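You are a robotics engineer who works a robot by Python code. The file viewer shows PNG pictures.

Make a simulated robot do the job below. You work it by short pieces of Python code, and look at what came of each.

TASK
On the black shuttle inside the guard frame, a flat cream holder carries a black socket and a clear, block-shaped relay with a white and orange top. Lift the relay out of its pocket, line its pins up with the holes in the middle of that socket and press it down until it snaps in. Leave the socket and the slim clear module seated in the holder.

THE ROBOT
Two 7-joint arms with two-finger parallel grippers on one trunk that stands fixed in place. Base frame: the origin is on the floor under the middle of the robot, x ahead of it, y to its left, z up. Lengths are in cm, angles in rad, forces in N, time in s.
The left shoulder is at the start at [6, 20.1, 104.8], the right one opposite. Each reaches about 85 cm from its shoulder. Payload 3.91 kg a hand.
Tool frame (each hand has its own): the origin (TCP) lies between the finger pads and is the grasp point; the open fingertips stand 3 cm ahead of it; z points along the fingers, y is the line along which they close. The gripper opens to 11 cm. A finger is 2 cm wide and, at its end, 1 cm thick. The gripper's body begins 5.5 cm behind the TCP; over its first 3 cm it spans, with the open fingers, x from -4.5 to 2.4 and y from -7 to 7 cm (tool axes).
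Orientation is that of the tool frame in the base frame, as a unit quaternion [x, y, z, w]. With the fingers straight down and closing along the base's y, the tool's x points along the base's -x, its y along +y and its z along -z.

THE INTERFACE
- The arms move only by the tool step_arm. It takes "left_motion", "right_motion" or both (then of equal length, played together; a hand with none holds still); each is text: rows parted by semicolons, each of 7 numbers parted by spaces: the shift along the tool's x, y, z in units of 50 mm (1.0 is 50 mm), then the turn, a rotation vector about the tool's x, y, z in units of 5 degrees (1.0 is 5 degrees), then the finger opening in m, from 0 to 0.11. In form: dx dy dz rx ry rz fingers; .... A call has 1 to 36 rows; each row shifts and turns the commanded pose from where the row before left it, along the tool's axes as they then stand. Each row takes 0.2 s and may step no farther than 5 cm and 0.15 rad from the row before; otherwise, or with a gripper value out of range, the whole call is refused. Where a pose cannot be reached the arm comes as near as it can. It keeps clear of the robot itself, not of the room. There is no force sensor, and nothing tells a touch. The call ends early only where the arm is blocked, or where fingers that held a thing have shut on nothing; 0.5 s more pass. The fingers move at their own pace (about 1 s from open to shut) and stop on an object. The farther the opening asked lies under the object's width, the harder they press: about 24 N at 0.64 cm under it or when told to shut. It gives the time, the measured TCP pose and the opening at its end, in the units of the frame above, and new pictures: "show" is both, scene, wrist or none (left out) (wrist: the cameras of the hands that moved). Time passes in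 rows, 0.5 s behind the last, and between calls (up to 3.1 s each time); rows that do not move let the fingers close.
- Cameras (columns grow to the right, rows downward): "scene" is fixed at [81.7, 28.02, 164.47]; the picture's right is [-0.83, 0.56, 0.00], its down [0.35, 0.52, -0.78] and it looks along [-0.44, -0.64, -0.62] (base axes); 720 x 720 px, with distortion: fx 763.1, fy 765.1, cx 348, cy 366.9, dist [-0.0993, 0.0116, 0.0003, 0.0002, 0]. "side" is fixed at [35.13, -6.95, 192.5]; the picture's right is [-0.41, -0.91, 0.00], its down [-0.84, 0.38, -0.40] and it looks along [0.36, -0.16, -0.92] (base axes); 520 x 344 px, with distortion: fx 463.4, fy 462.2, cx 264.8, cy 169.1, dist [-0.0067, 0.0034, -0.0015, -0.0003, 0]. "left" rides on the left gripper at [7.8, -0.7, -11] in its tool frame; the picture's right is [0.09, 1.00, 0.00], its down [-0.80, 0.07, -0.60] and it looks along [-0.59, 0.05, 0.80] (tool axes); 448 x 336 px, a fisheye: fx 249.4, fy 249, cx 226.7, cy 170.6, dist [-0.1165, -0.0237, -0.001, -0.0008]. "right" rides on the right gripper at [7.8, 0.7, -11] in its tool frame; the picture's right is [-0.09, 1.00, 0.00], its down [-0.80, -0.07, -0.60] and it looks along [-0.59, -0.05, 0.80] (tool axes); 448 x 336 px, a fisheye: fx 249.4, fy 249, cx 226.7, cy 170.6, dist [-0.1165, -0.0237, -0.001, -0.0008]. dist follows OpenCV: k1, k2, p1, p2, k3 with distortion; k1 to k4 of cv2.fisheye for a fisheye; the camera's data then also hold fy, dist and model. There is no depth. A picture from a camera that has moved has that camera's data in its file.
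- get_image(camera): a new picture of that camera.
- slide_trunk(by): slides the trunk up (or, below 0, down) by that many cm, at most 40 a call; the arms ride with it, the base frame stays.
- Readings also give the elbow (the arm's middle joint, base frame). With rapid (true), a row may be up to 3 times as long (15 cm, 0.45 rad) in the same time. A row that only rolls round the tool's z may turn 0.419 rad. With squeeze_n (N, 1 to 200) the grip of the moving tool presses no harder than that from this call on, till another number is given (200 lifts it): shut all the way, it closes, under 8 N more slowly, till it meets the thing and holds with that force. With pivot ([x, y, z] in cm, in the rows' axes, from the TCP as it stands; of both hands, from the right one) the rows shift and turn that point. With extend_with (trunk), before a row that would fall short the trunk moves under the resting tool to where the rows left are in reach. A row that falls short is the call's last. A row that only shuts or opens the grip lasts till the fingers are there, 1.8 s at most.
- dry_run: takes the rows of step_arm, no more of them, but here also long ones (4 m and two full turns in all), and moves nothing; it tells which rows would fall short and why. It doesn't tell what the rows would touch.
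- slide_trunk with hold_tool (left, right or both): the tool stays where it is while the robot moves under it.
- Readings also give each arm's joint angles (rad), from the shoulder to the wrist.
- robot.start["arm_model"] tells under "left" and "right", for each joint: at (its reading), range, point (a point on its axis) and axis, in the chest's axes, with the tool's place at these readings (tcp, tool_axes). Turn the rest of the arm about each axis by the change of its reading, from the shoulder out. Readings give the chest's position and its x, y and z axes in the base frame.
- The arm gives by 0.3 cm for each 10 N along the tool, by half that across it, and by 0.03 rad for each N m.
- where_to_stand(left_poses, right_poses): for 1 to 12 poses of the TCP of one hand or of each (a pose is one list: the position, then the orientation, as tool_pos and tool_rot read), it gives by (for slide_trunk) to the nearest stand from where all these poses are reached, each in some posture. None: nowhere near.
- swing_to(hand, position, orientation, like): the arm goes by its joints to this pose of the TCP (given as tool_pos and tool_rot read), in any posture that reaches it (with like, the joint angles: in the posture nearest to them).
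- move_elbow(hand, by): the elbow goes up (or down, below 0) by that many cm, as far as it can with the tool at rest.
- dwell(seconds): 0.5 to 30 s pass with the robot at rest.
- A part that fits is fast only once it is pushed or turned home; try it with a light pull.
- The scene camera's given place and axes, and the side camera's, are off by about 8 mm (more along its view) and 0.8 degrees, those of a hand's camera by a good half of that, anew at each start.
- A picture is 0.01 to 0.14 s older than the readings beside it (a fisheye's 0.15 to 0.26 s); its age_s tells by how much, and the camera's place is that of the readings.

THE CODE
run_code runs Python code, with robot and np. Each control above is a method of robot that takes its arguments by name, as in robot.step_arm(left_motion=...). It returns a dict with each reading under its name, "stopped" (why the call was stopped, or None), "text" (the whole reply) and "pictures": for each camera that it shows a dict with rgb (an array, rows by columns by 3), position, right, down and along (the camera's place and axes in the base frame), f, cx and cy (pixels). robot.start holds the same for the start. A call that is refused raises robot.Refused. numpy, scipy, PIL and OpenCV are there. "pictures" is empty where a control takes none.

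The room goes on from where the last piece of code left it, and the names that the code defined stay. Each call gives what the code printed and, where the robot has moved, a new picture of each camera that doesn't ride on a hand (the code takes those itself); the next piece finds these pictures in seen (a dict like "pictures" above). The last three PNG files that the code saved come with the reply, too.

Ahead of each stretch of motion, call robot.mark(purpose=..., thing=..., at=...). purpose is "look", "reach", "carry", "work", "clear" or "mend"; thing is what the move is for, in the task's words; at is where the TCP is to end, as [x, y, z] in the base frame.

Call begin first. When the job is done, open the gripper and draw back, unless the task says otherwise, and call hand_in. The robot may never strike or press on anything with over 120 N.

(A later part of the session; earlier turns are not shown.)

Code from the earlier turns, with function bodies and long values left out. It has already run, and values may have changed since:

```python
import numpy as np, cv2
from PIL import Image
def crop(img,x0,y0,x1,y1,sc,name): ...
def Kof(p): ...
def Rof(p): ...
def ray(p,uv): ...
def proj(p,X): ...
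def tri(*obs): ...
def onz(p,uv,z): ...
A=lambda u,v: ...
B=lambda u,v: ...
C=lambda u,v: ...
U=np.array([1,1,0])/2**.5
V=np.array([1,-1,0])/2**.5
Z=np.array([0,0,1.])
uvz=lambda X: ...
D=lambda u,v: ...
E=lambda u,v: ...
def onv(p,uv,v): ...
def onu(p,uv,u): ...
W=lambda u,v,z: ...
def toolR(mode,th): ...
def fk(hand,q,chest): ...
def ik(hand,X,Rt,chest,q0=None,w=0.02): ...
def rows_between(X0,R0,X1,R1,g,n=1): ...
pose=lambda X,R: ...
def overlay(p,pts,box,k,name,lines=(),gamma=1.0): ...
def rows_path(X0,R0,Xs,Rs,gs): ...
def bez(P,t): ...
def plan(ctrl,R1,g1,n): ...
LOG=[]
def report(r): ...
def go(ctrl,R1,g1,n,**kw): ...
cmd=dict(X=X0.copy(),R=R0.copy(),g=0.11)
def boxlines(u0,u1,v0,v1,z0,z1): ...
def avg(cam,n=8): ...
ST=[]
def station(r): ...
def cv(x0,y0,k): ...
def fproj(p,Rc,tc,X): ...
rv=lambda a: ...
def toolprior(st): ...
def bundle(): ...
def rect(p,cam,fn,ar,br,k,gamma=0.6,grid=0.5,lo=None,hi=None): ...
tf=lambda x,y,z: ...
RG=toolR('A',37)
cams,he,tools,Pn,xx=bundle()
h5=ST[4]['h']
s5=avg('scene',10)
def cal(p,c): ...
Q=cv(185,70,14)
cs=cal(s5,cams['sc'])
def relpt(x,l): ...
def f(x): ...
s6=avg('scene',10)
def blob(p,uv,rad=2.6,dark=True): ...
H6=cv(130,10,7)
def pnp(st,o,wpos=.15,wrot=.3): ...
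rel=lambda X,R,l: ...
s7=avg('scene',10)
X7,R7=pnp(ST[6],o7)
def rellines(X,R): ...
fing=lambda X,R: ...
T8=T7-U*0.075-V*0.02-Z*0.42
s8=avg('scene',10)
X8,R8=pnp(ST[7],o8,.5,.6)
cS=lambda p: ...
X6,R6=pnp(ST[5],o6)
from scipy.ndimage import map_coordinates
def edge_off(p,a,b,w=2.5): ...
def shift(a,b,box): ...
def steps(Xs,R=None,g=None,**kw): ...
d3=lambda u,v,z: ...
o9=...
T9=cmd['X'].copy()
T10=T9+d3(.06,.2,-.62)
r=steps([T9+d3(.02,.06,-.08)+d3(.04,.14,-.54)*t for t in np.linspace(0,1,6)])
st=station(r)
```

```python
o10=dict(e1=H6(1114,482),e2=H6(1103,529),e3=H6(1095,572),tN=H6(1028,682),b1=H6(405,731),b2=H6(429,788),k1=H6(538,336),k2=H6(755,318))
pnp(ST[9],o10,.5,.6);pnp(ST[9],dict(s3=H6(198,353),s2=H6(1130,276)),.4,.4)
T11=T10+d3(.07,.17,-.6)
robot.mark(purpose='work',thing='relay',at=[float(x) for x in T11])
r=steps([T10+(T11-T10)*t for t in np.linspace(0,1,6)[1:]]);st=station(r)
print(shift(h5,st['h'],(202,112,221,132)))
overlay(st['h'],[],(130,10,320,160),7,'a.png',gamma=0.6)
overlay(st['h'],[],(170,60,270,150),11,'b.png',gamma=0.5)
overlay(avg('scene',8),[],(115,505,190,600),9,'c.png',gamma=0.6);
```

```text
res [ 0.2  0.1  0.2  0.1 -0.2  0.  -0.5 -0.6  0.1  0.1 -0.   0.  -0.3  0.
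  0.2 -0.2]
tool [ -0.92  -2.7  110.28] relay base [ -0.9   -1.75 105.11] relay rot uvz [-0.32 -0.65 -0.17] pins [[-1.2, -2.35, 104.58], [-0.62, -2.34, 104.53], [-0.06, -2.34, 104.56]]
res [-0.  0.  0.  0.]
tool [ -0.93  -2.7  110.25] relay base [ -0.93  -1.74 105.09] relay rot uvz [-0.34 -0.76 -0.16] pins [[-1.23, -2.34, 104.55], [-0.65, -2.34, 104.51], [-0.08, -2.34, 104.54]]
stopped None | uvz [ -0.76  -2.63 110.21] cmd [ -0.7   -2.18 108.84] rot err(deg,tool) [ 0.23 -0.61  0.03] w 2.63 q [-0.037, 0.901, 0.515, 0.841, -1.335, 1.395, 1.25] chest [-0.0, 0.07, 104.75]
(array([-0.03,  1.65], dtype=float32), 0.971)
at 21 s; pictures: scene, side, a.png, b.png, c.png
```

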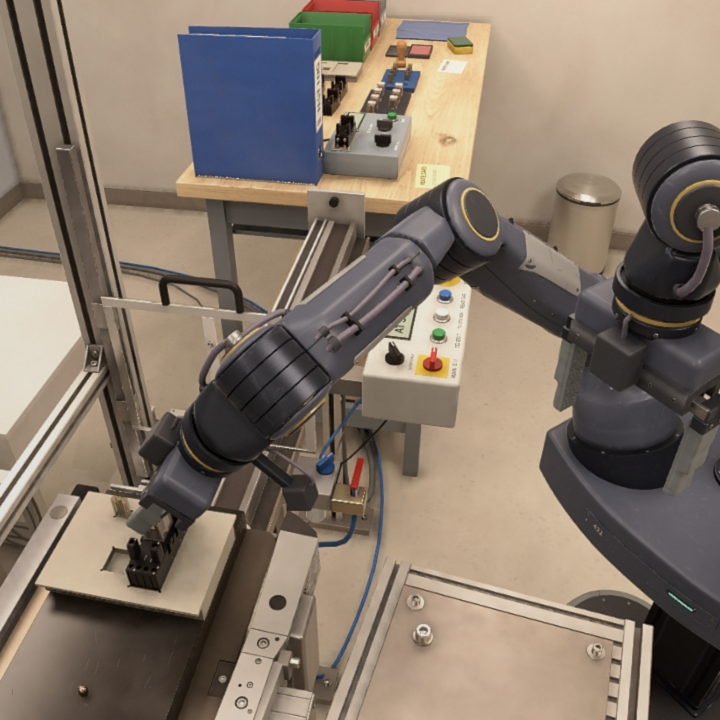

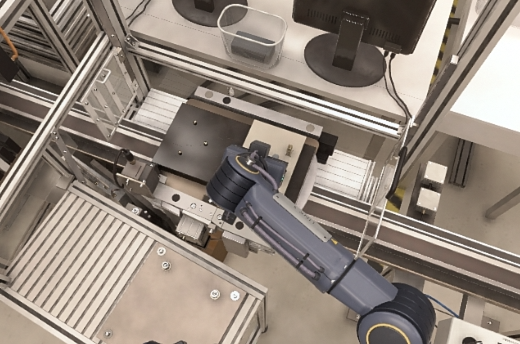

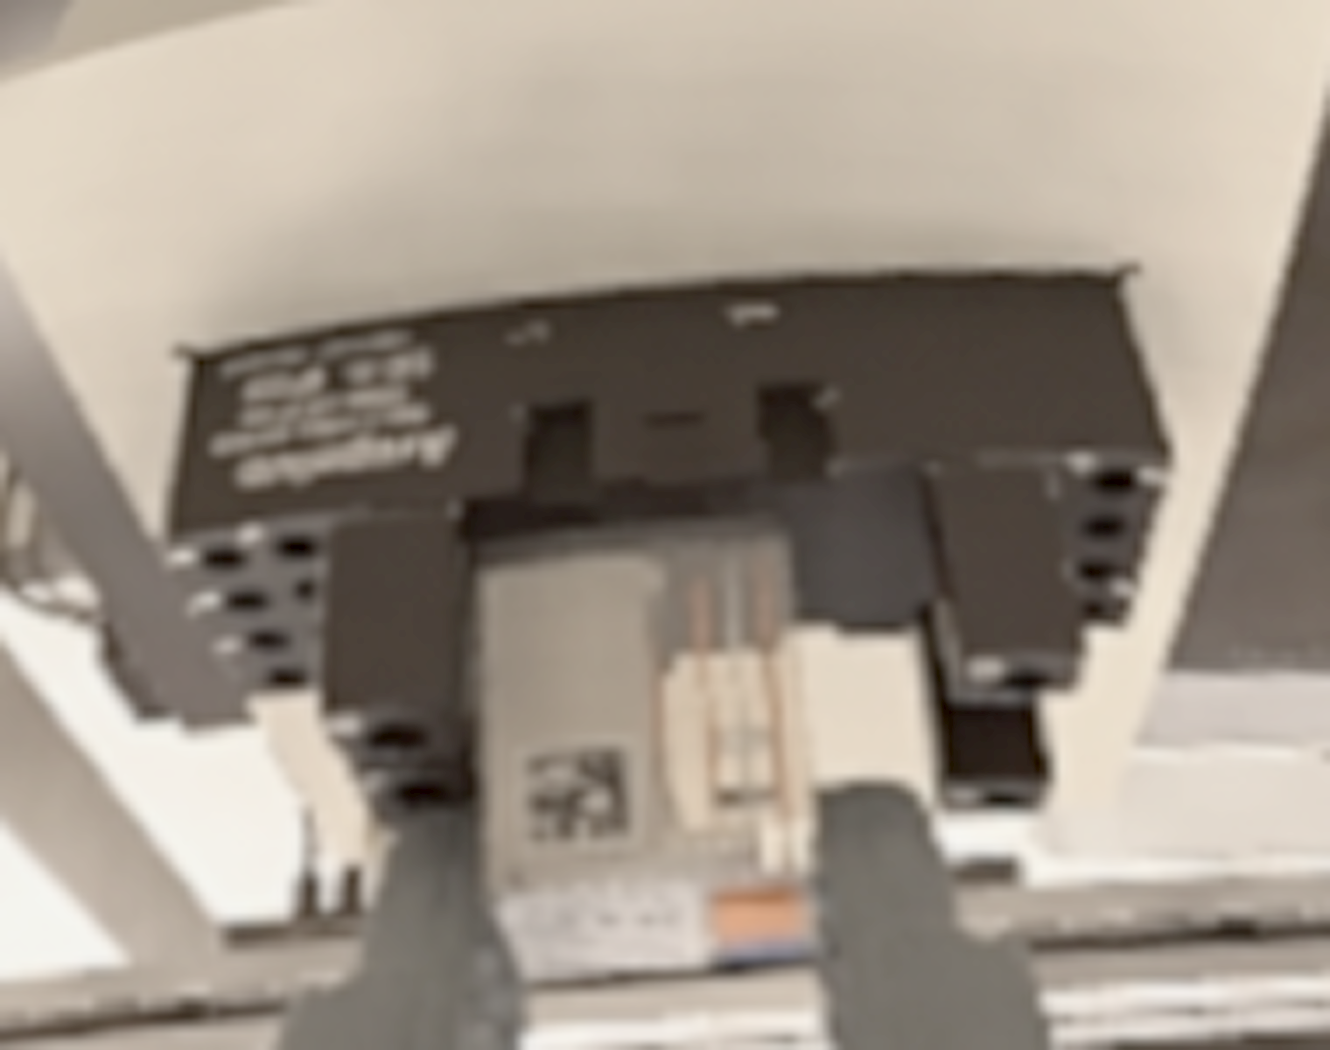

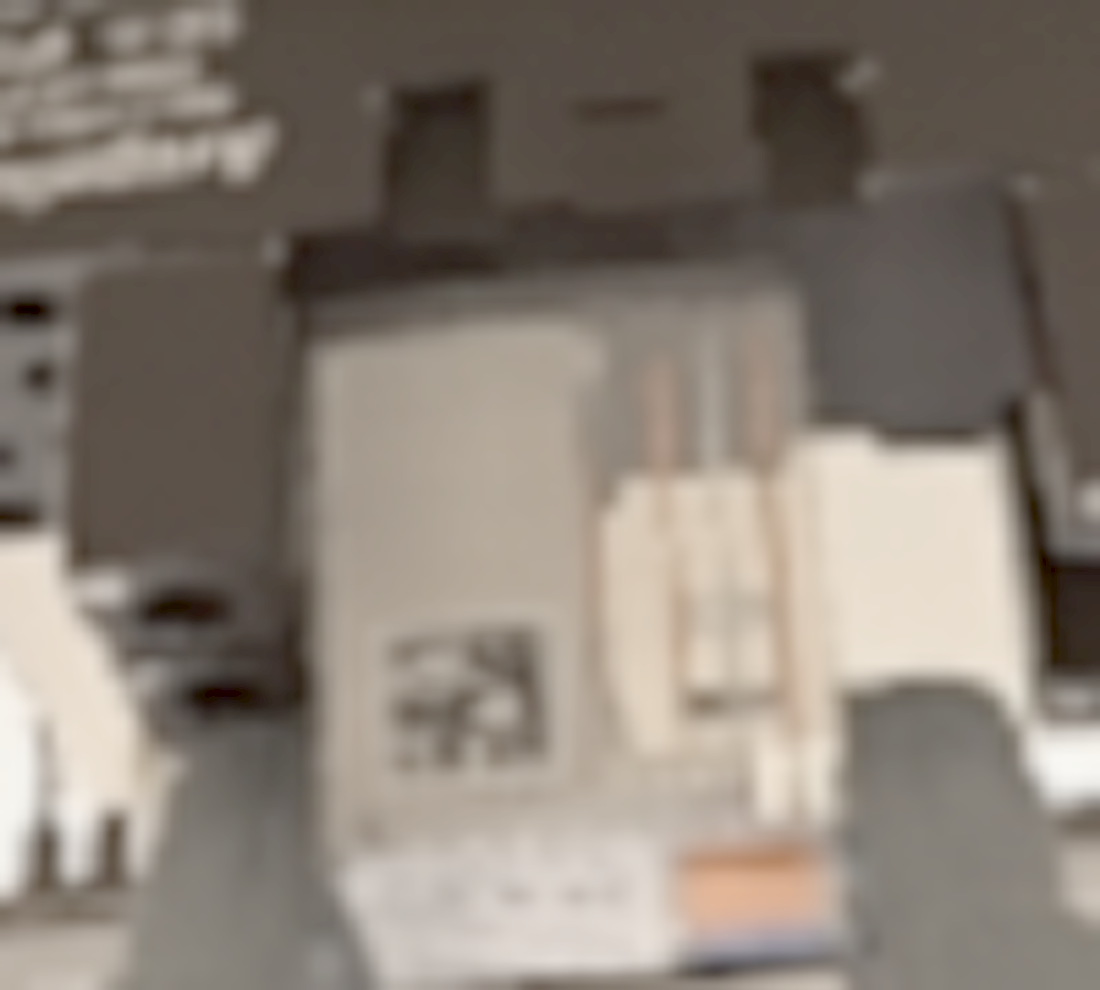

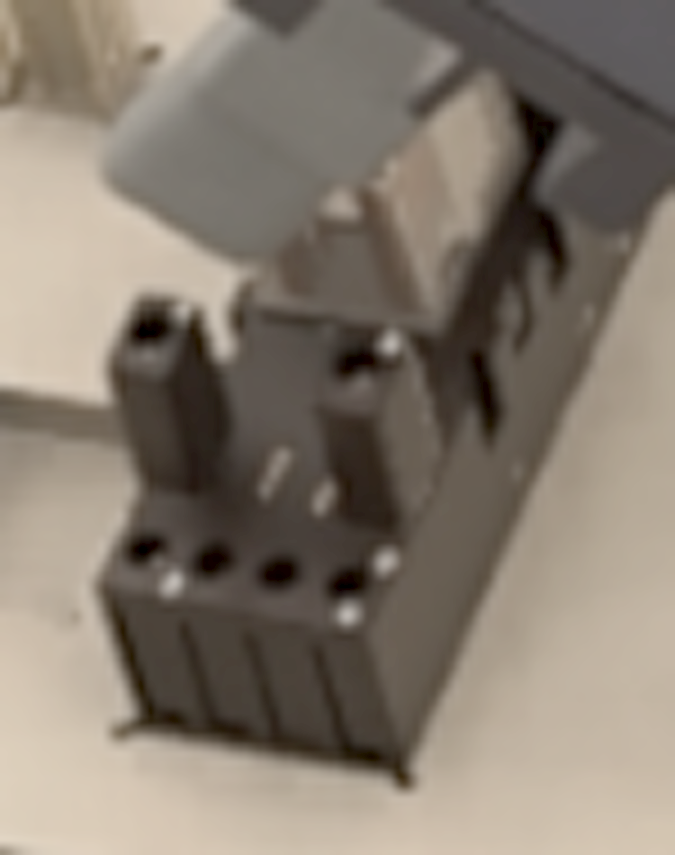

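```python
o11=dict(e1=H6(1113,479),e2=H6(1102,526),e3=H6(1094,569),tN=H6(1026,679),b1=H6(395,736),b2=H6(424,792),k1=H6(529,333),k2=H6(751,313))
X11,R11=pnp(ST[10],o11,1,1);X11h,R11h=pnp(ST[10],dict(o11,s3=H6(184,352),s2=H6(1130,271)),1,1)
X10,R10=pnp(ST[9],dict(o10,s3=H6(198,353),s2=H6(1130,276)),1,1)
s11=avg('scene',12);h11=avg('right',16)
hc=lambda X,R:(R@he[0],X+R@he[1])
ims=[rect(p,hc(X,R),lambda a,b:W(a,-2.66,b),(-3.5,2),(104,109.5),130,.6) for p,X,R in((ST[9]['h'],X10,R10),(h11,X11h,R11h))]
Image.fromarray(np.hstack(ims)).save('a.png')
ims=[rect(p,cams['sc'],lambda a,b:W(.44,a,b),(-3.5,.5),(104,108.5),130,.6) for p in(s8,ST[9]['sc'],s11)]
Image.fromarray(np.hstack(ims)).save('b.png')
for X,R in((X10,R10),(X11h,R11h)): print('finger corner',uvz(X+R@np.array([1,-1.8,3])))
```

```text
res [ 0.2  0.1  0.3  0.  -0.1  0.  -0.3 -0.1  0.5  0.  -0.2  0.  -0.1  0.1
  0.  -0.1]
tool [ -0.9   -2.6  110.17] relay base [ -0.86  -1.59 105.02] relay rot uvz [-0.79 -0.39 -0.32] pins [[-1.16, -2.19, 104.48], [-0.58, -2.19, 104.44], [-0.01, -2.19, 104.47]]
res [ 0.3  0.2  0.3  0.1 -0.1  0.1 -0.2 -0.1  0.4 -0.  -0.3 -0.  -0.1  0.
  0.1 -0.1  0.   0.  -0.6 -0.4]
tool [ -0.9   -2.58 110.16] relay base [ -0.86  -1.58 105.01] relay rot uvz [-0.75 -0.44 -0.23] pins [[-1.16, -2.17, 104.46], [-0.58, -2.17, 104.42], [-0.02, -2.17, 104.46]]
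res [ 0.2  0.3  0.3  0.2 -0.1  0.1 -0.6 -0.5  0.1  0.1  0.  -0.  -0.1  0.
  0.4 -0.2 -0.1 -0.  -0.3 -0.2]
tool [ -0.9   -2.73 110.28] relay base [ -0.91  -1.76 105.12] relay rot uvz [-0.4  -0.88 -0.37] pins [[-1.21, -2.36, 104.59], [-0.63, -2.36, 104.54], [-0.06, -2.36, 104.57]]
finger corner [ -2.72  -1.72 107.3 ]
finger corner [ -2.69  -1.55 107.17]
at 21 s; pictures: a.png, b.png
```

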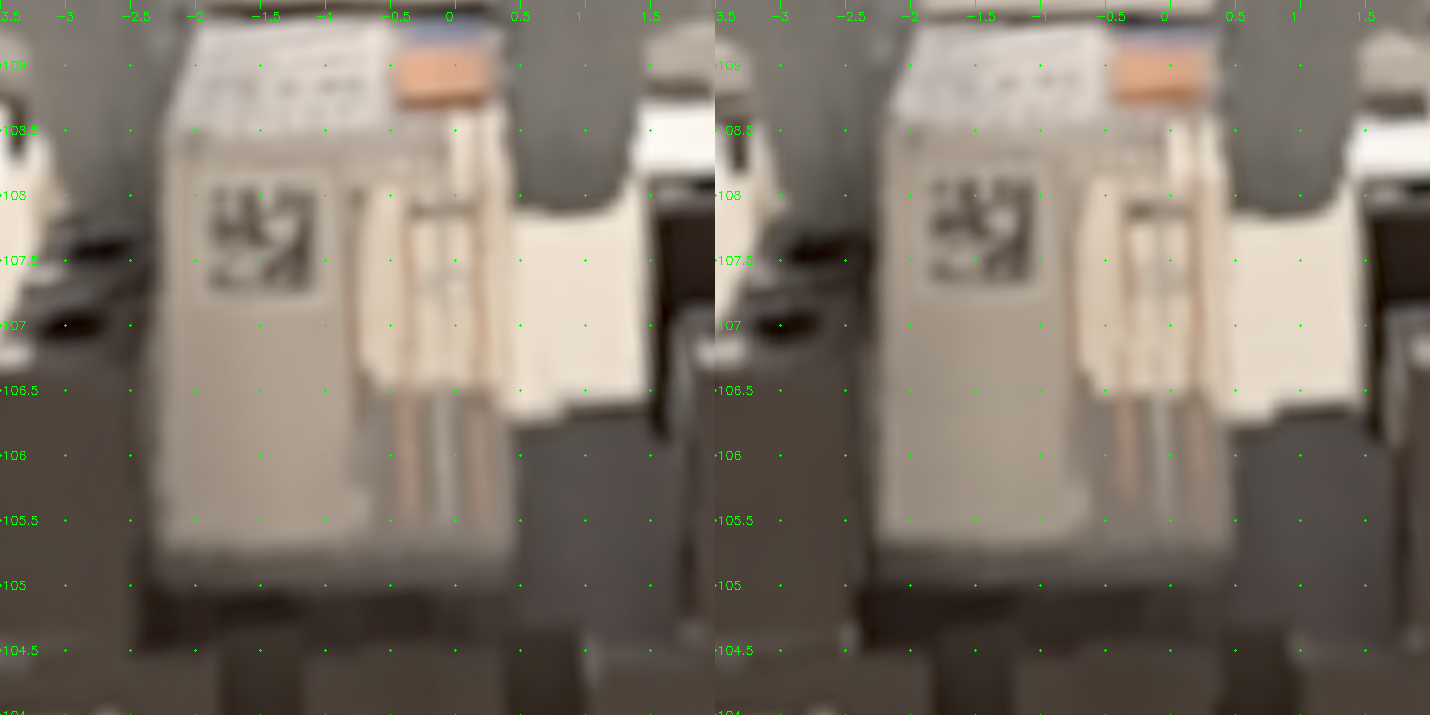

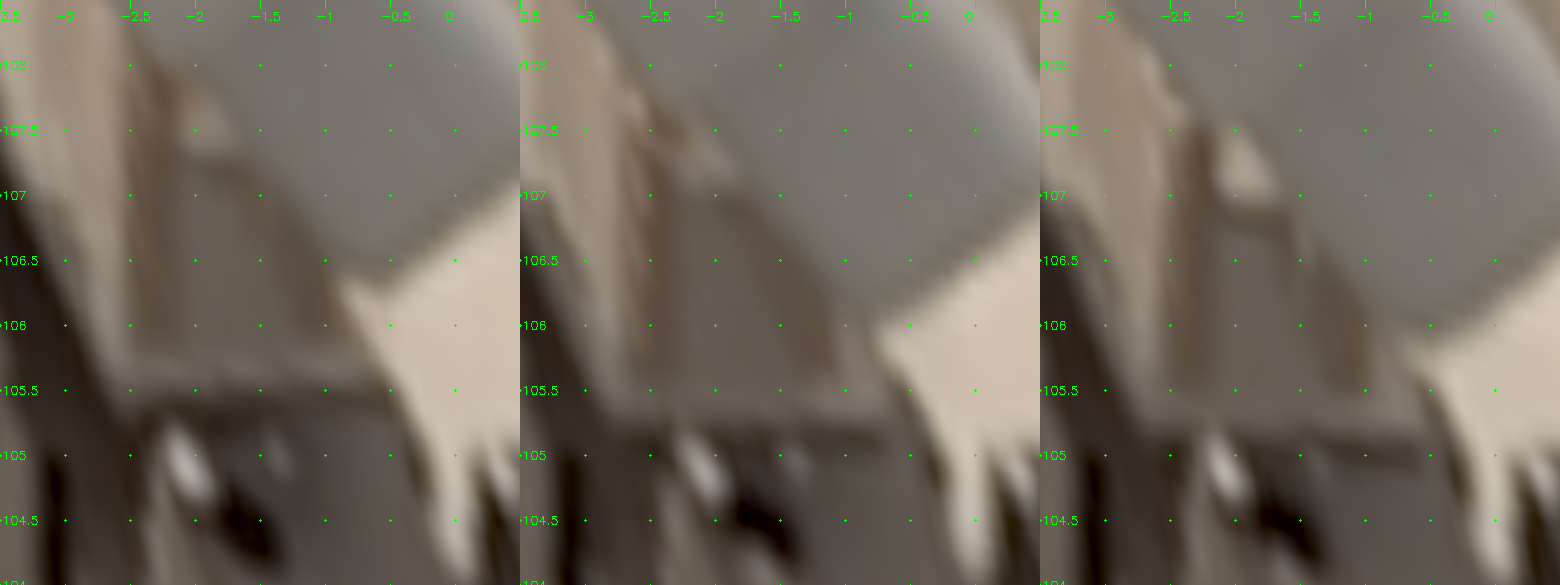

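```python
TN=W(-.84,-2.48,109.93);TU=W(-.84,-2.5,111.85);TP=W(-1.36,-2.5,111.6)
robot.mark(purpose='reach',thing='top of the relay',at=[float(x) for x in TP])
Xs=[T11+(TN-T11)*t for t in(.4,.8,1)]+[TN]+[TN+(TU-TN)*t for t in(.2,.55,.85,1)]
gs=[0,0,0,.034,.034,.034,.034,.034]
r=robot.step_arm(right_motion=rows_path(cmd['X'],RG,Xs,[RG]*len(Xs),gs));cmd.update(X=TU,g=.034);report(r)
if r['stopped'] is None and uvz(np.array(r['right_tool_pos']))[2]>111.7:
    hU=avg('right',6);sU=avg('scene',6)
    Xs=[TU+d3(-.52*t,0,0) for t in(.25,.5,.75,1)]+[TP];gs=[.022,.01,0,0,0]
    r=robot.step_arm(right_motion=rows_path(cmd['X'],RG,Xs,[RG]*len(Xs),gs));cmd.update(X=TP,g=0.);report(r);st=station(r)
    overlay(hU,[],(130,10,320,160),7,'a.png',gamma=0.6)
    overlay(st['h'],[],(130,10,320,160),7,'b.png',gamma=0.6)
    Image.fromarray(np.hstack([overlay(p,[],(115,495,190,600),9,None,gamma=0.6) for p in(sU,st['sc'])])).save('c.png')
```

```text
stopped None | uvz [ -0.74  -2.6  112.05] cmd [ -0.84  -2.5  111.85] rot err(deg,tool) [0.19 0.2  0.07] w 3.42 q [-0.061, 0.89, 0.511, 0.792, -1.312, 1.433, 1.206] chest [0.35, -0.04, 104.69]
stopped None | uvz [ -1.41  -2.73 111.89] cmd [ -1.36  -2.5  111.6 ] rot err(deg,tool) [-0.3  -0.33  0.43] w 0.0 q [-0.044, 0.864, 0.511, 0.843, -1.311, 1.408, 1.23] chest [0.33, -0.03, 104.7]
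at 24 s; pictures: scene, side, a.png, b.png, c.png
```

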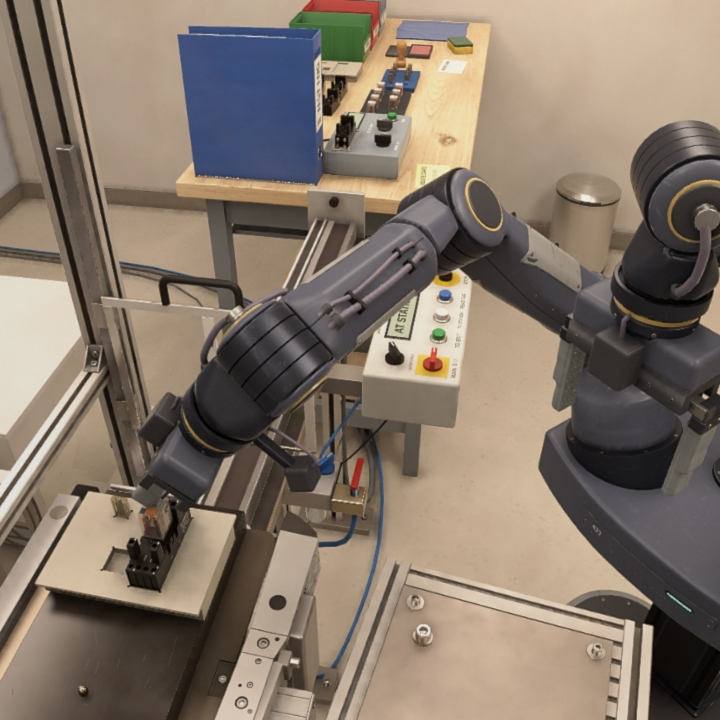

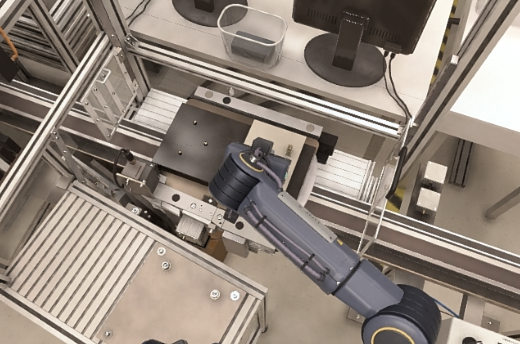

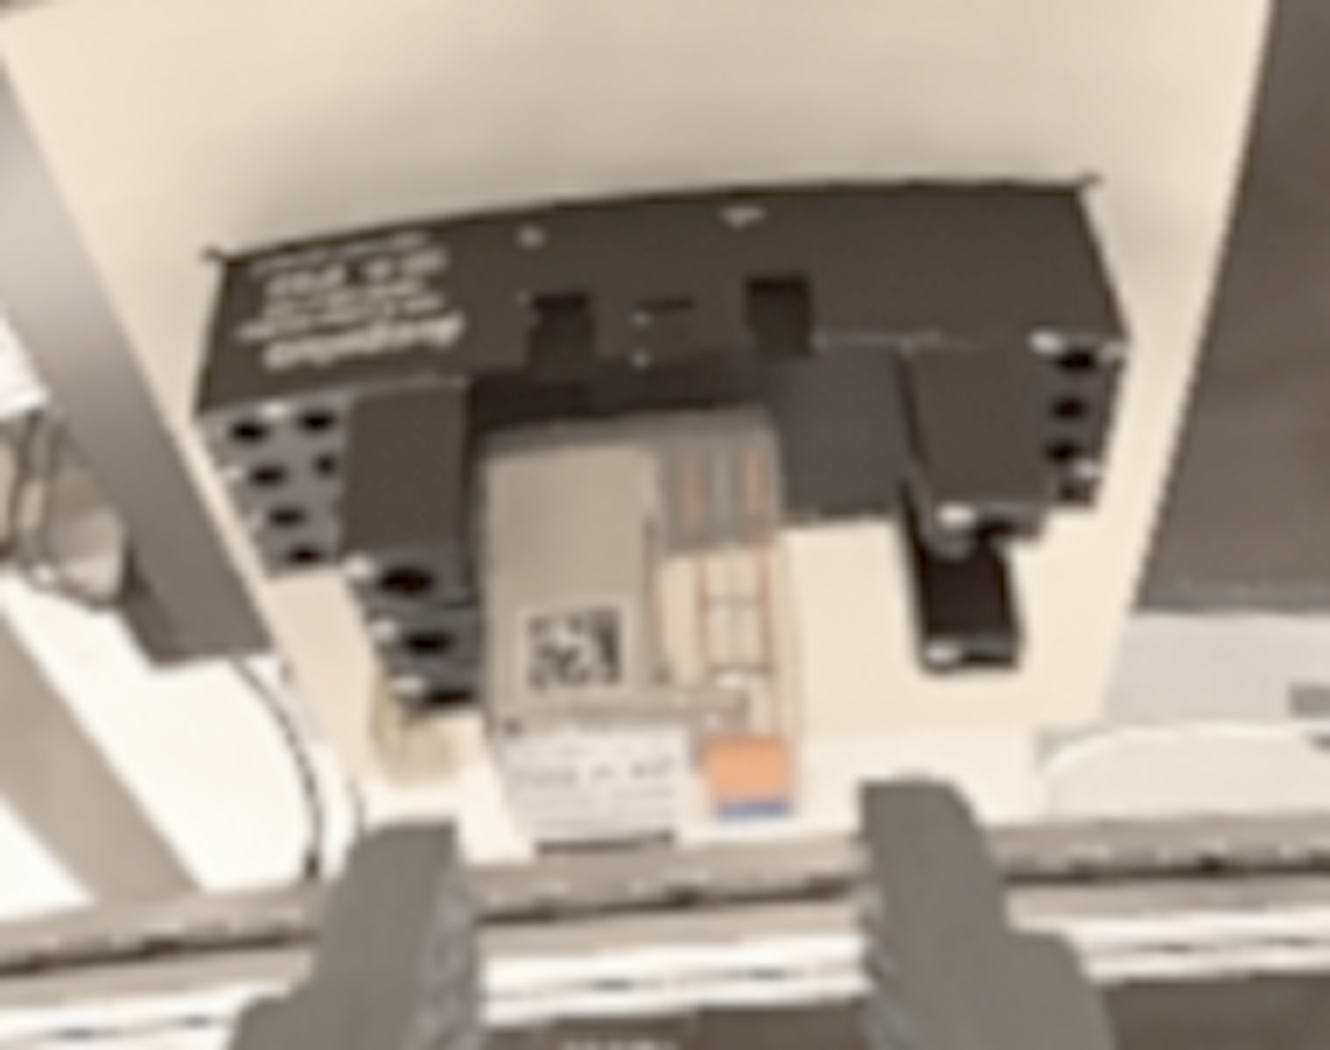

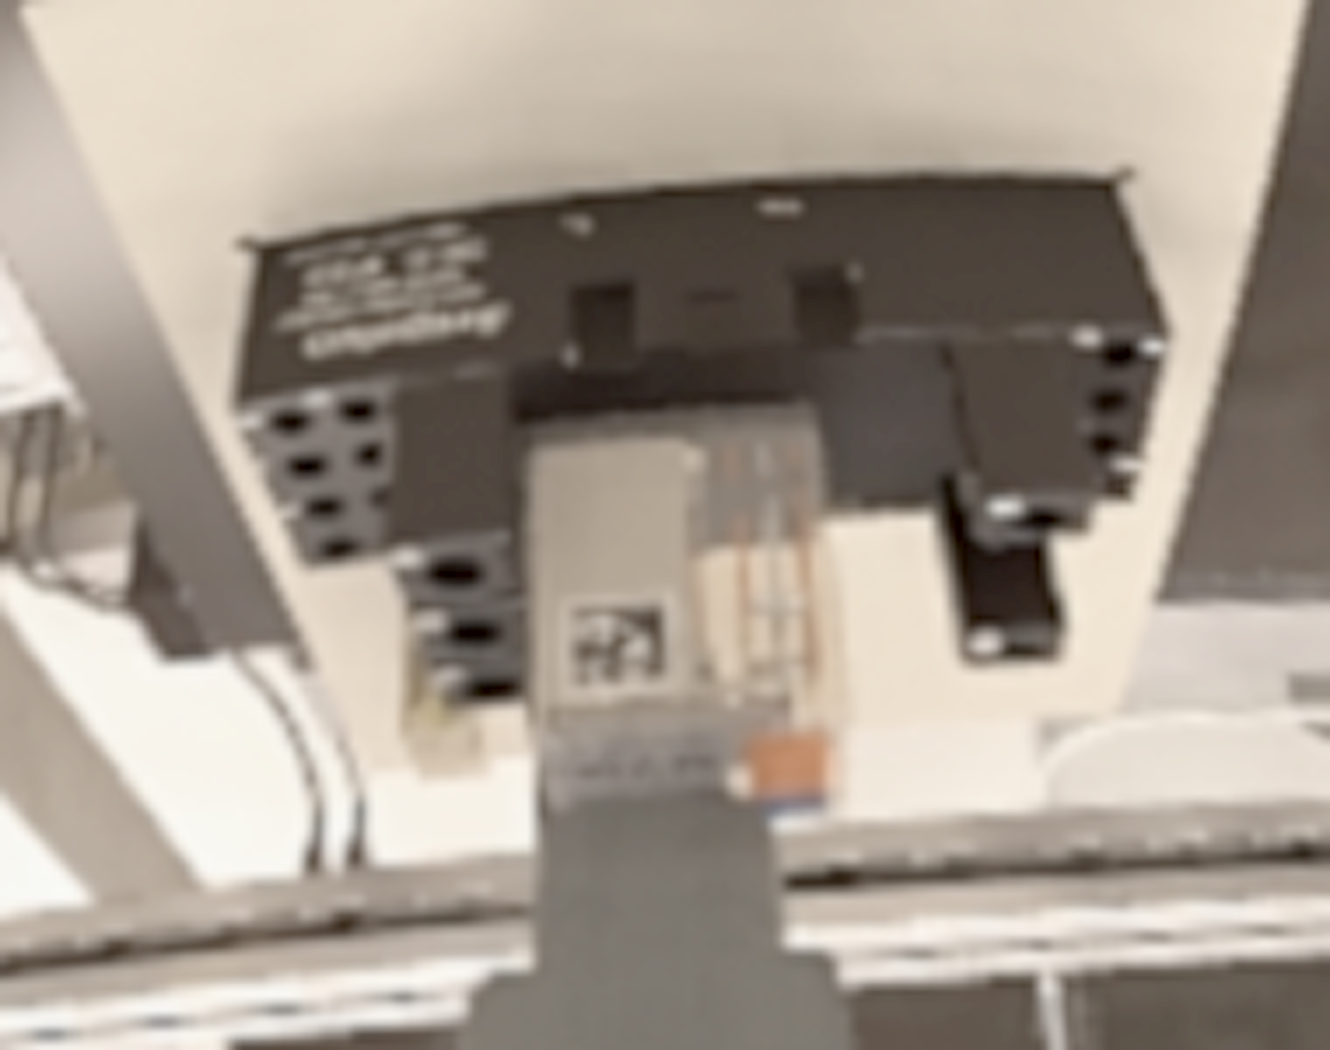

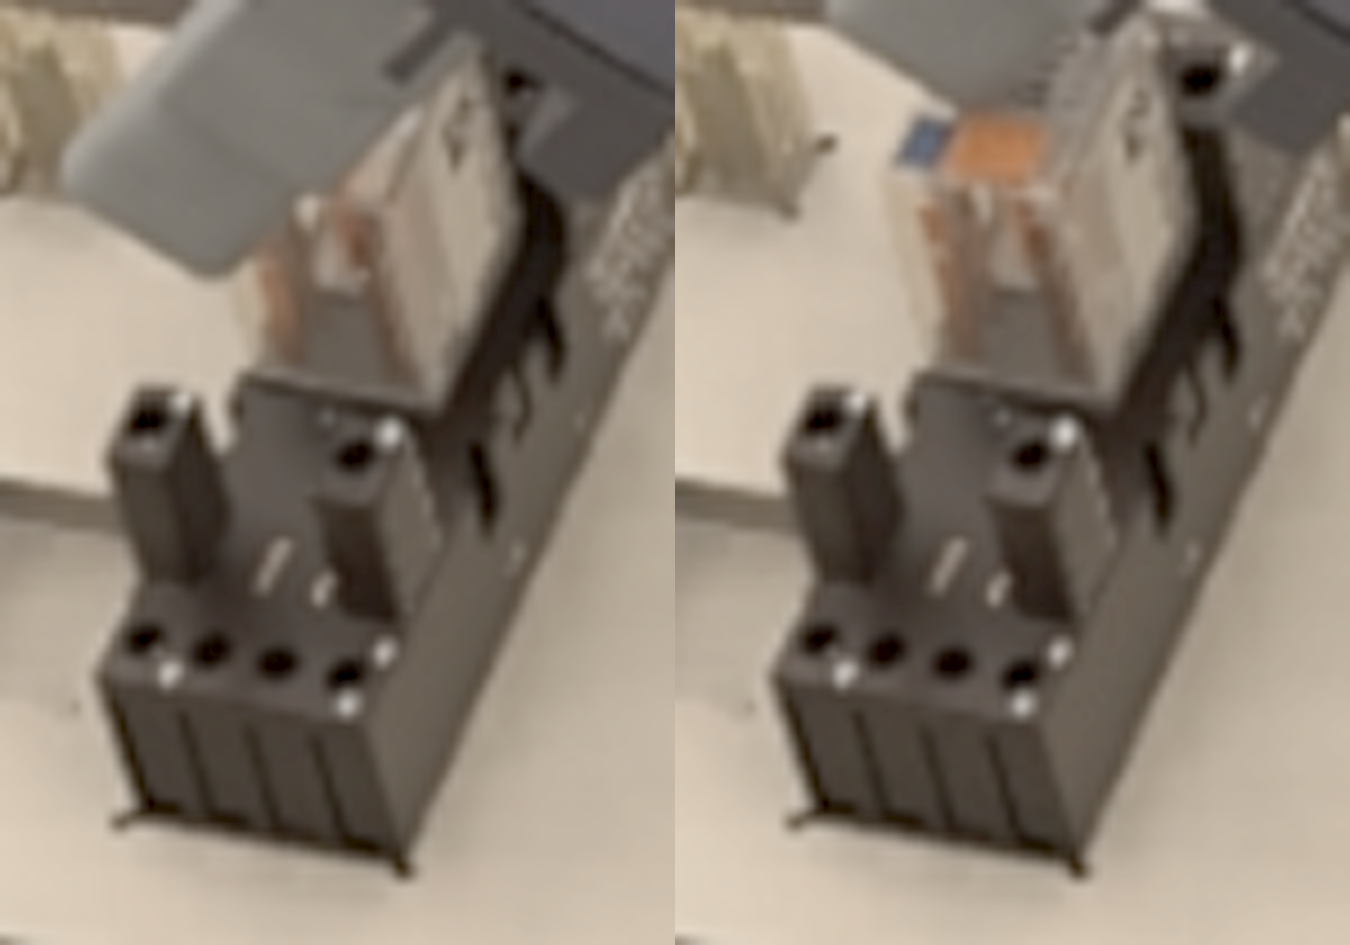

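```python
o12=dict(e1=H6(1118,355),e2=H6(1111,401),e3=H6(1105,443),tN=H6(1043,517),b1=H6(456,572),b2=H6(475,633),b3=H6(492,687),k1=H6(578,223),k2=H6(781,207),s3=H6(247,243),s2=H6(1125,175))
X12,R12=pnp(ST[11],o12,.3,.4)
c12=cal(ST[11]['h'],hc(X12,R12));Q12=cv(115-75,495,9)
for k,a,b in[('qr',H6(617,645),Q12(1138,123)),('base near +u',H6(812,401),Q12(1110,413)),('org',H6(788,770),Q12(998,143))]:
    X,e=tri((c12,a),(cs,b));print(k,uvz(X),e)
print('finger edge',[uvz(X12+R12@np.array([.95,y,3])) for y in(-.9,0,.9)])
Image.fromarray(np.hstack([rect(ST[11]['h'],hc(X12,R12),lambda a,b:W(a,-2.66,b),(-3.5,2),(104,110.5),130,.6),rect(avg('scene',8),cams['sc'],lambda a,b:W(.44,a,b),(-3.5,.5),(104,110.5),130,.6)])).save('a.png')
```

```text
res [ 0.4 -0.1  0.1 -0.1 -0.5  0.1 -0.   0.4  0.1 -0.1 -0.  -0.1 -0.   0.
 -0.6  0.2  0.1 -0.   0.1  0.1  0.1 -0.2]
tool [ -1.4   -2.65 111.9 ] relay base [ -1.34  -1.68 106.74] relay rot uvz [-0.43 -0.13 -0.12] pins [[-1.63, -2.28, 106.2], [-1.06, -2.28, 106.16], [-0.49, -2.28, 106.2]]
qr [ -1.53  -2.69 107.96] [0.04 0.04]
base near +u [  0.41  -2.67 105.33] [0.01 0.01]
org [ -0.19  -1.79 108.9 ] [0. 0.]
finger edge [array([ -2.28,  -1.6 , 108.93]), array([ -1.38,  -1.6 , 108.94]), array([ -0.48,  -1.59, 108.94])]
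at 24 s; pictures: a.png
```

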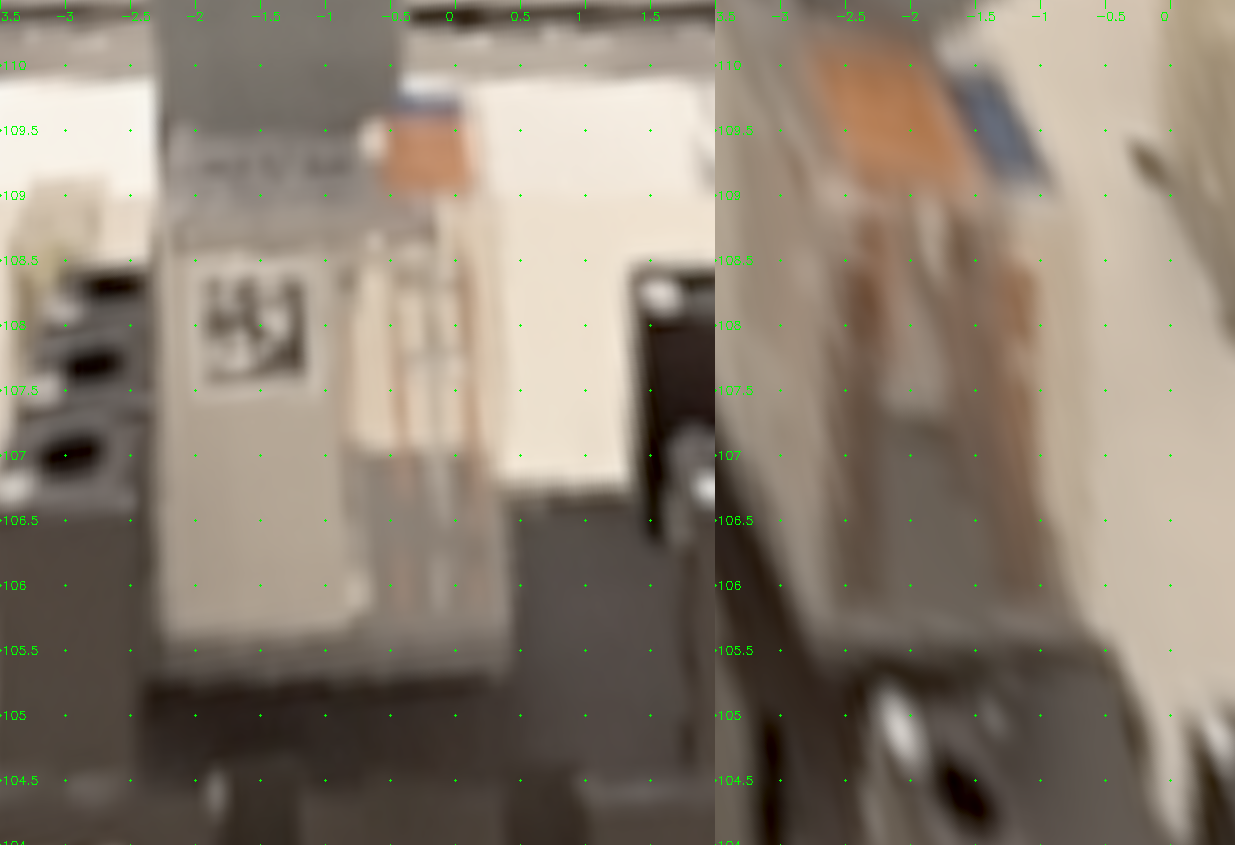

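```python
TC=TP+d3(-.02,-.05,-.2);TE=TC+d3(.16,.30,-1.9)
robot.mark(purpose='work',thing='relay',at=[float(x) for x in W(-1.4,-2.7,111.25)])
r=steps([TC]+[TC+(TE-TC)*t for t in np.linspace(0,1,10)[1:]]);st=station(r)
overlay(st['h'],[],(130,10,320,160),7,'a.png',gamma=0.6)
overlay(avg('scene',8),[],(115,495,190,600),9,'c.png',gamma=0.6);
```

```text
stopped None | uvz [ -1.23  -2.77 111.36] cmd [ -1.22  -2.25 109.5 ] rot err(deg,tool) [-0.44 -1.3   0.46] w 0.0 q [-0.042, 0.869, 0.501, 0.86, -1.323, 1.386, 1.253] chest [-0.12, 0.08, 104.84]
at 26 s; pictures: scene, side, a.png, c.png
```

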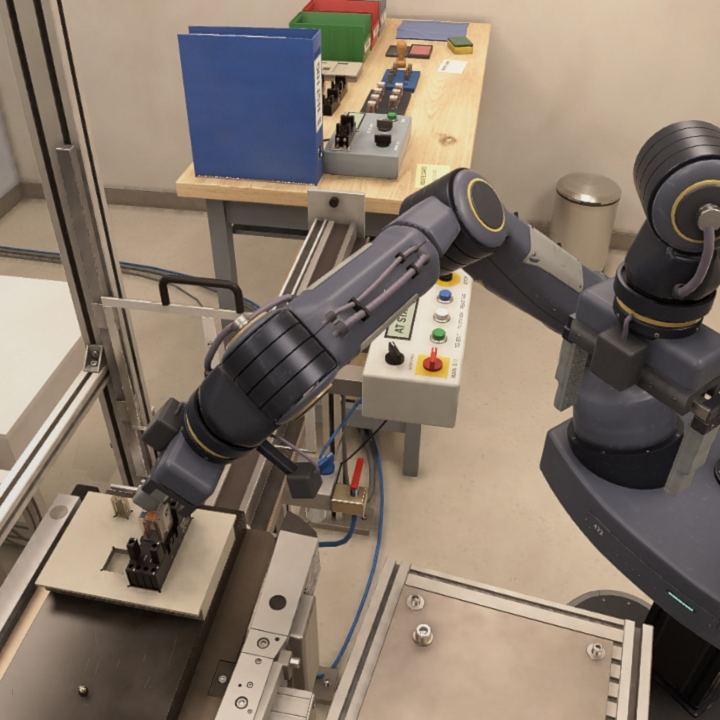

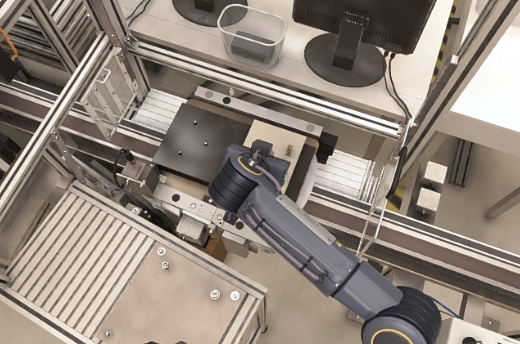

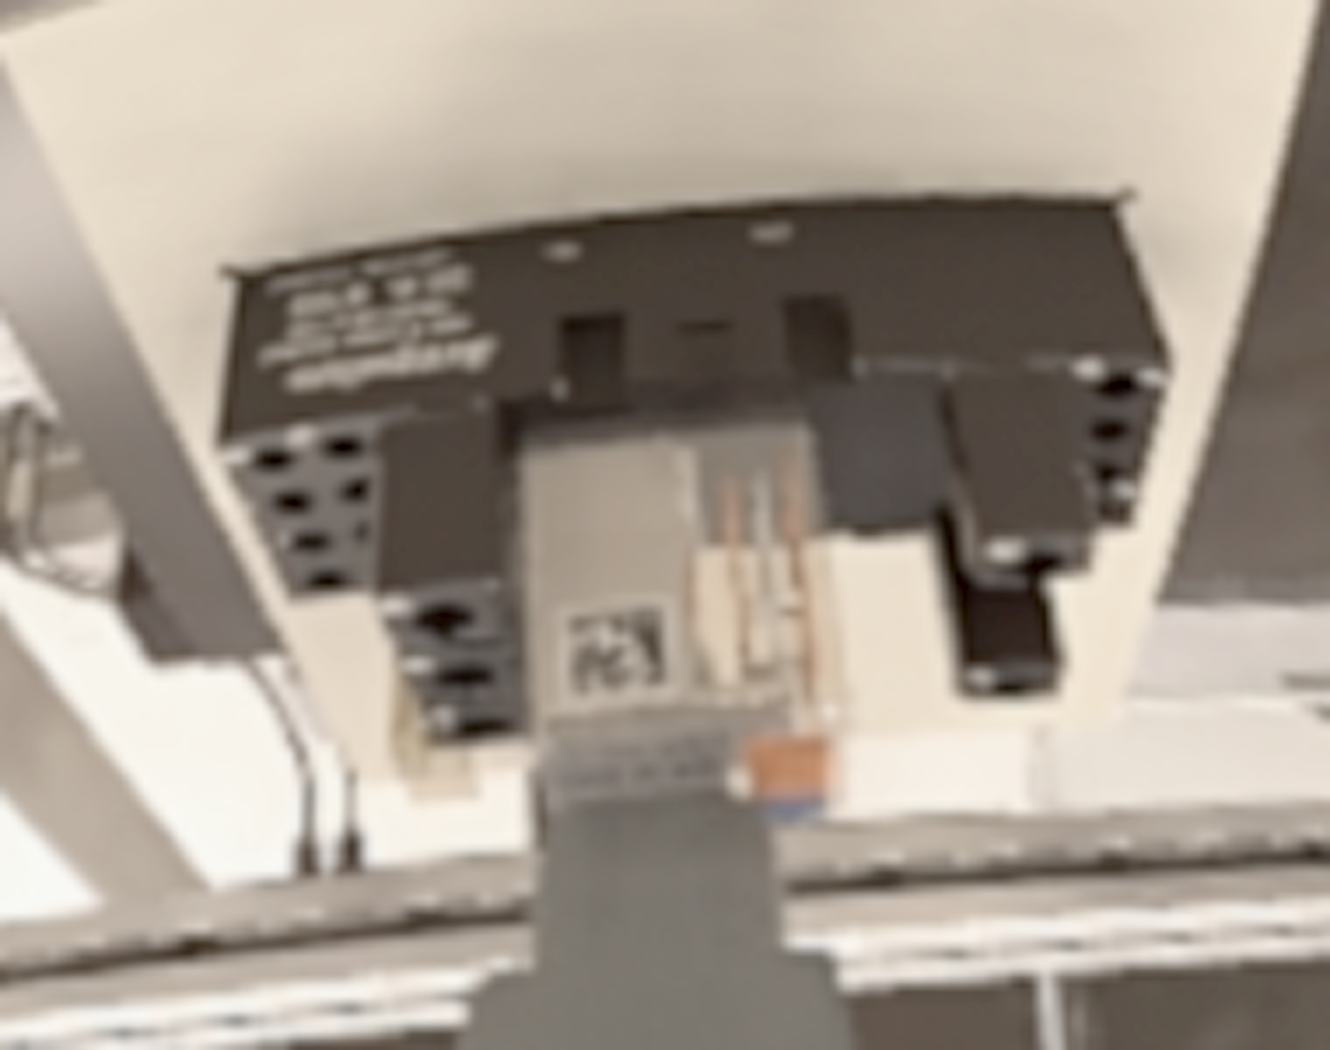

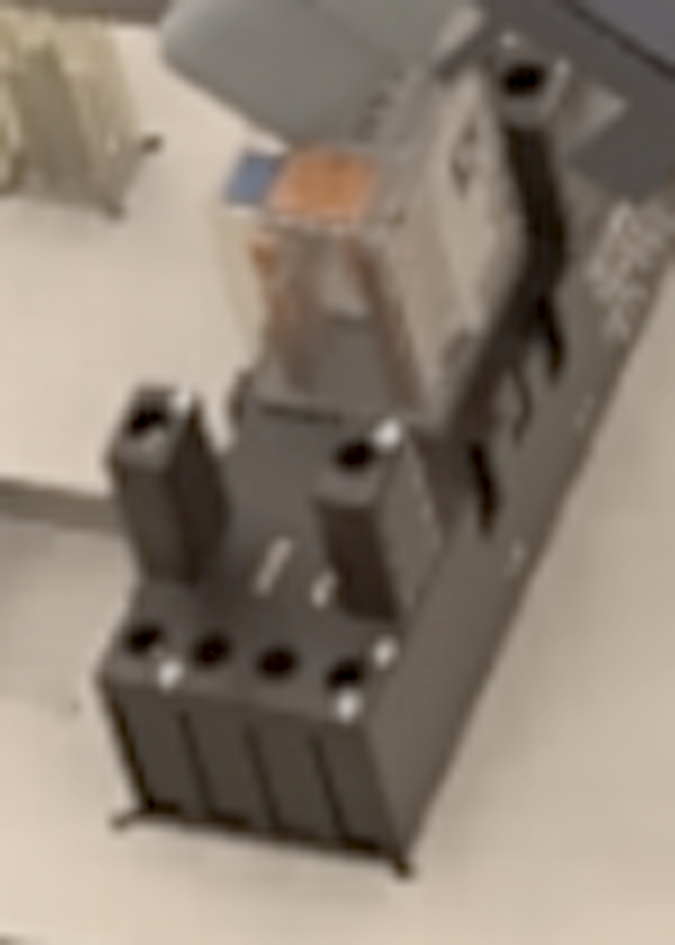

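```python
o13=dict(e1=H6(1116,384),e2=H6(1109,430),e3=H6(1103,472),tN=H6(1042,561),b1=H6(446,619),b2=H6(465,676),b3=H6(484,727),k1=H6(563,251),k2=H6(772,233),s3=H6(230,273),s2=H6(1126,194))
X13,R13=pnp(ST[12],o13,1,1)
c13=cal(ST[12]['h'],hc(X13,R13));Q13=cv(115,495,9);s13=avg('scene',8)
for k,a,b in[('qr',H6(616,650),Q13(465,157)),('org',H6(790,768),Q13(325,181))]:
    X,e=tri((c13,a),(cs,b));print(k,uvz(X),e)
print('finger edge',[uvz(X13+R13@np.array([.95,y,3])) for y in(-.9,0,.9)])
Image.fromarray(np.hstack([rect(ST[12]['h'],hc(X13,R13),lambda a,b:W(a,-2.66,b),(-3.5,2),(104,110.5),130,.6),rect(s13,cams['sc'],lambda a,b:W(.44,a,b),(-3.5,.5),(104,110.5),130,.6)])).save('a.png')
```

```text
res [ 0.6  0.   0.2 -0.  -0.4  0.  -0.2  0.  -0.  -0.1  0.1  0.  -0.1  0.1
 -0.1  0.1  0.2 -0.1  0.  -0.  -0.1 -0.1]
tool [ -1.33  -2.78 111.43] relay base [ -1.24  -1.71 106.29] relay rot uvz [-1.56  0.21 -0.31] pins [[-1.53, -2.29, 105.73], [-0.95, -2.29, 105.7], [-0.38, -2.29, 105.74]]
qr [ -1.44  -2.67 107.5 ] [0.04 0.04]
org [-8.000e-02 -1.770e+00  1.084e+02] [0.01 0.01]
finger edge [array([ -2.19,  -1.67, 108.47]), array([ -1.29,  -1.66, 108.49]), array([ -0.39,  -1.66, 108.5 ])]
at 26 s; pictures: a.png
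```

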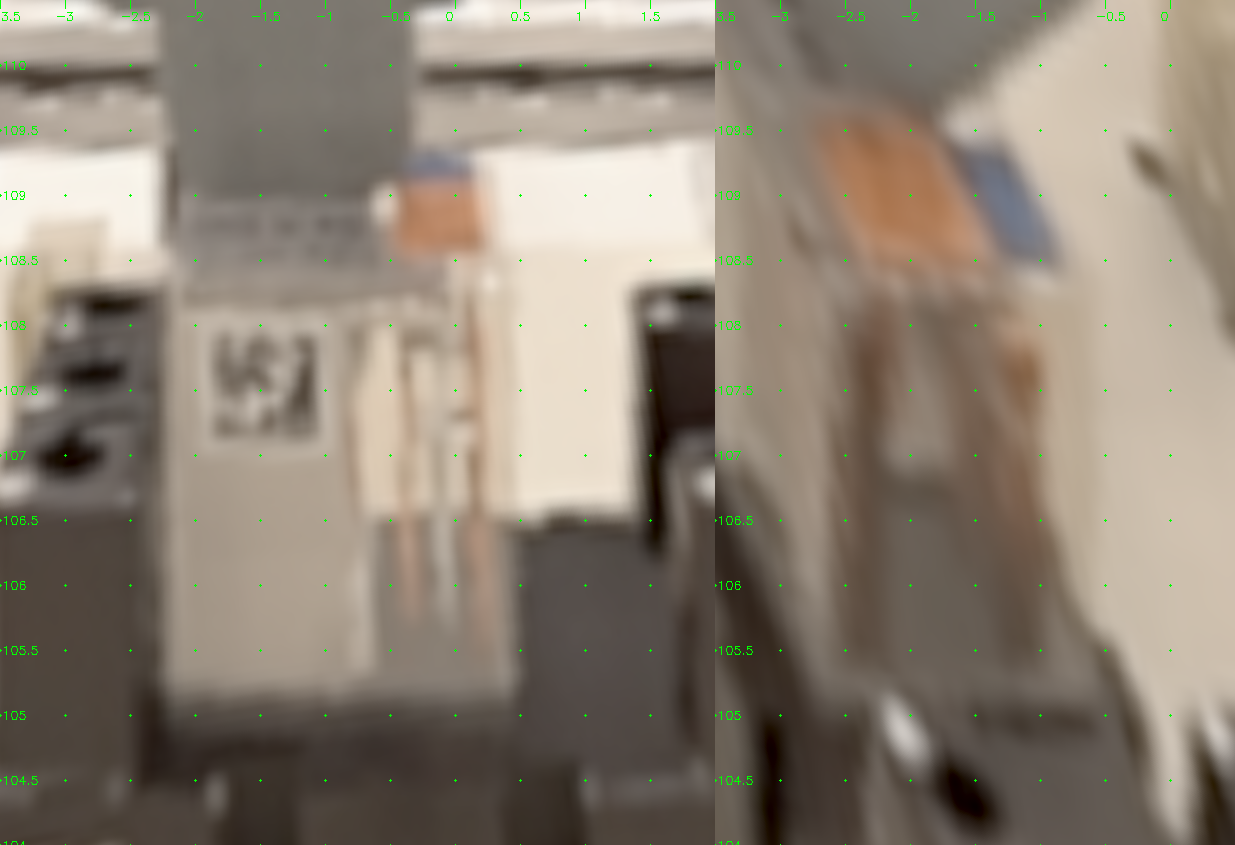

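```python
TA=W(-1.36,-2.55,111.45);TB=W(-.84,-2.52,111.45)
robot.mark(purpose='reach',thing='relay',at=[float(x) for x in W(-.87,-2.65,110.3)])
Xs=[TE+(TA-TE)*t for t in(.25,.55,.85,1)]+[TA+(TB-TA)*t for t in(.25,.6,1)];gs=[0,0,0,0,.015,.03,.037]
r=robot.step_arm(right_motion=rows_path(cmd['X'],RG,Xs,[RG]*len(Xs),gs));cmd.update(X=TB,g=.037);report(r);st=station(r)
overlay(st['h'],[],(130,10,320,160),7,'a.png',gamma=0.6)
s14=avg('scene',8)
Image.fromarray(np.hstack([overlay(p,[],(115,495,190,600),9,None,gamma=0.6) for p in(s13,s14)])).save('c.png')
```

```text
stopped None | uvz [ -0.96  -2.72 111.58] cmd [ -0.84  -2.52 111.45] rot err(deg,tool) [-0.11 -0.17  0.06] w 3.75 q [-0.045, 0.887, 0.532, 0.817, -1.328, 1.426, 1.222] chest [0.27, -0.13, 104.76]
at 28 s; pictures: scene, side, a.png, c.png
```

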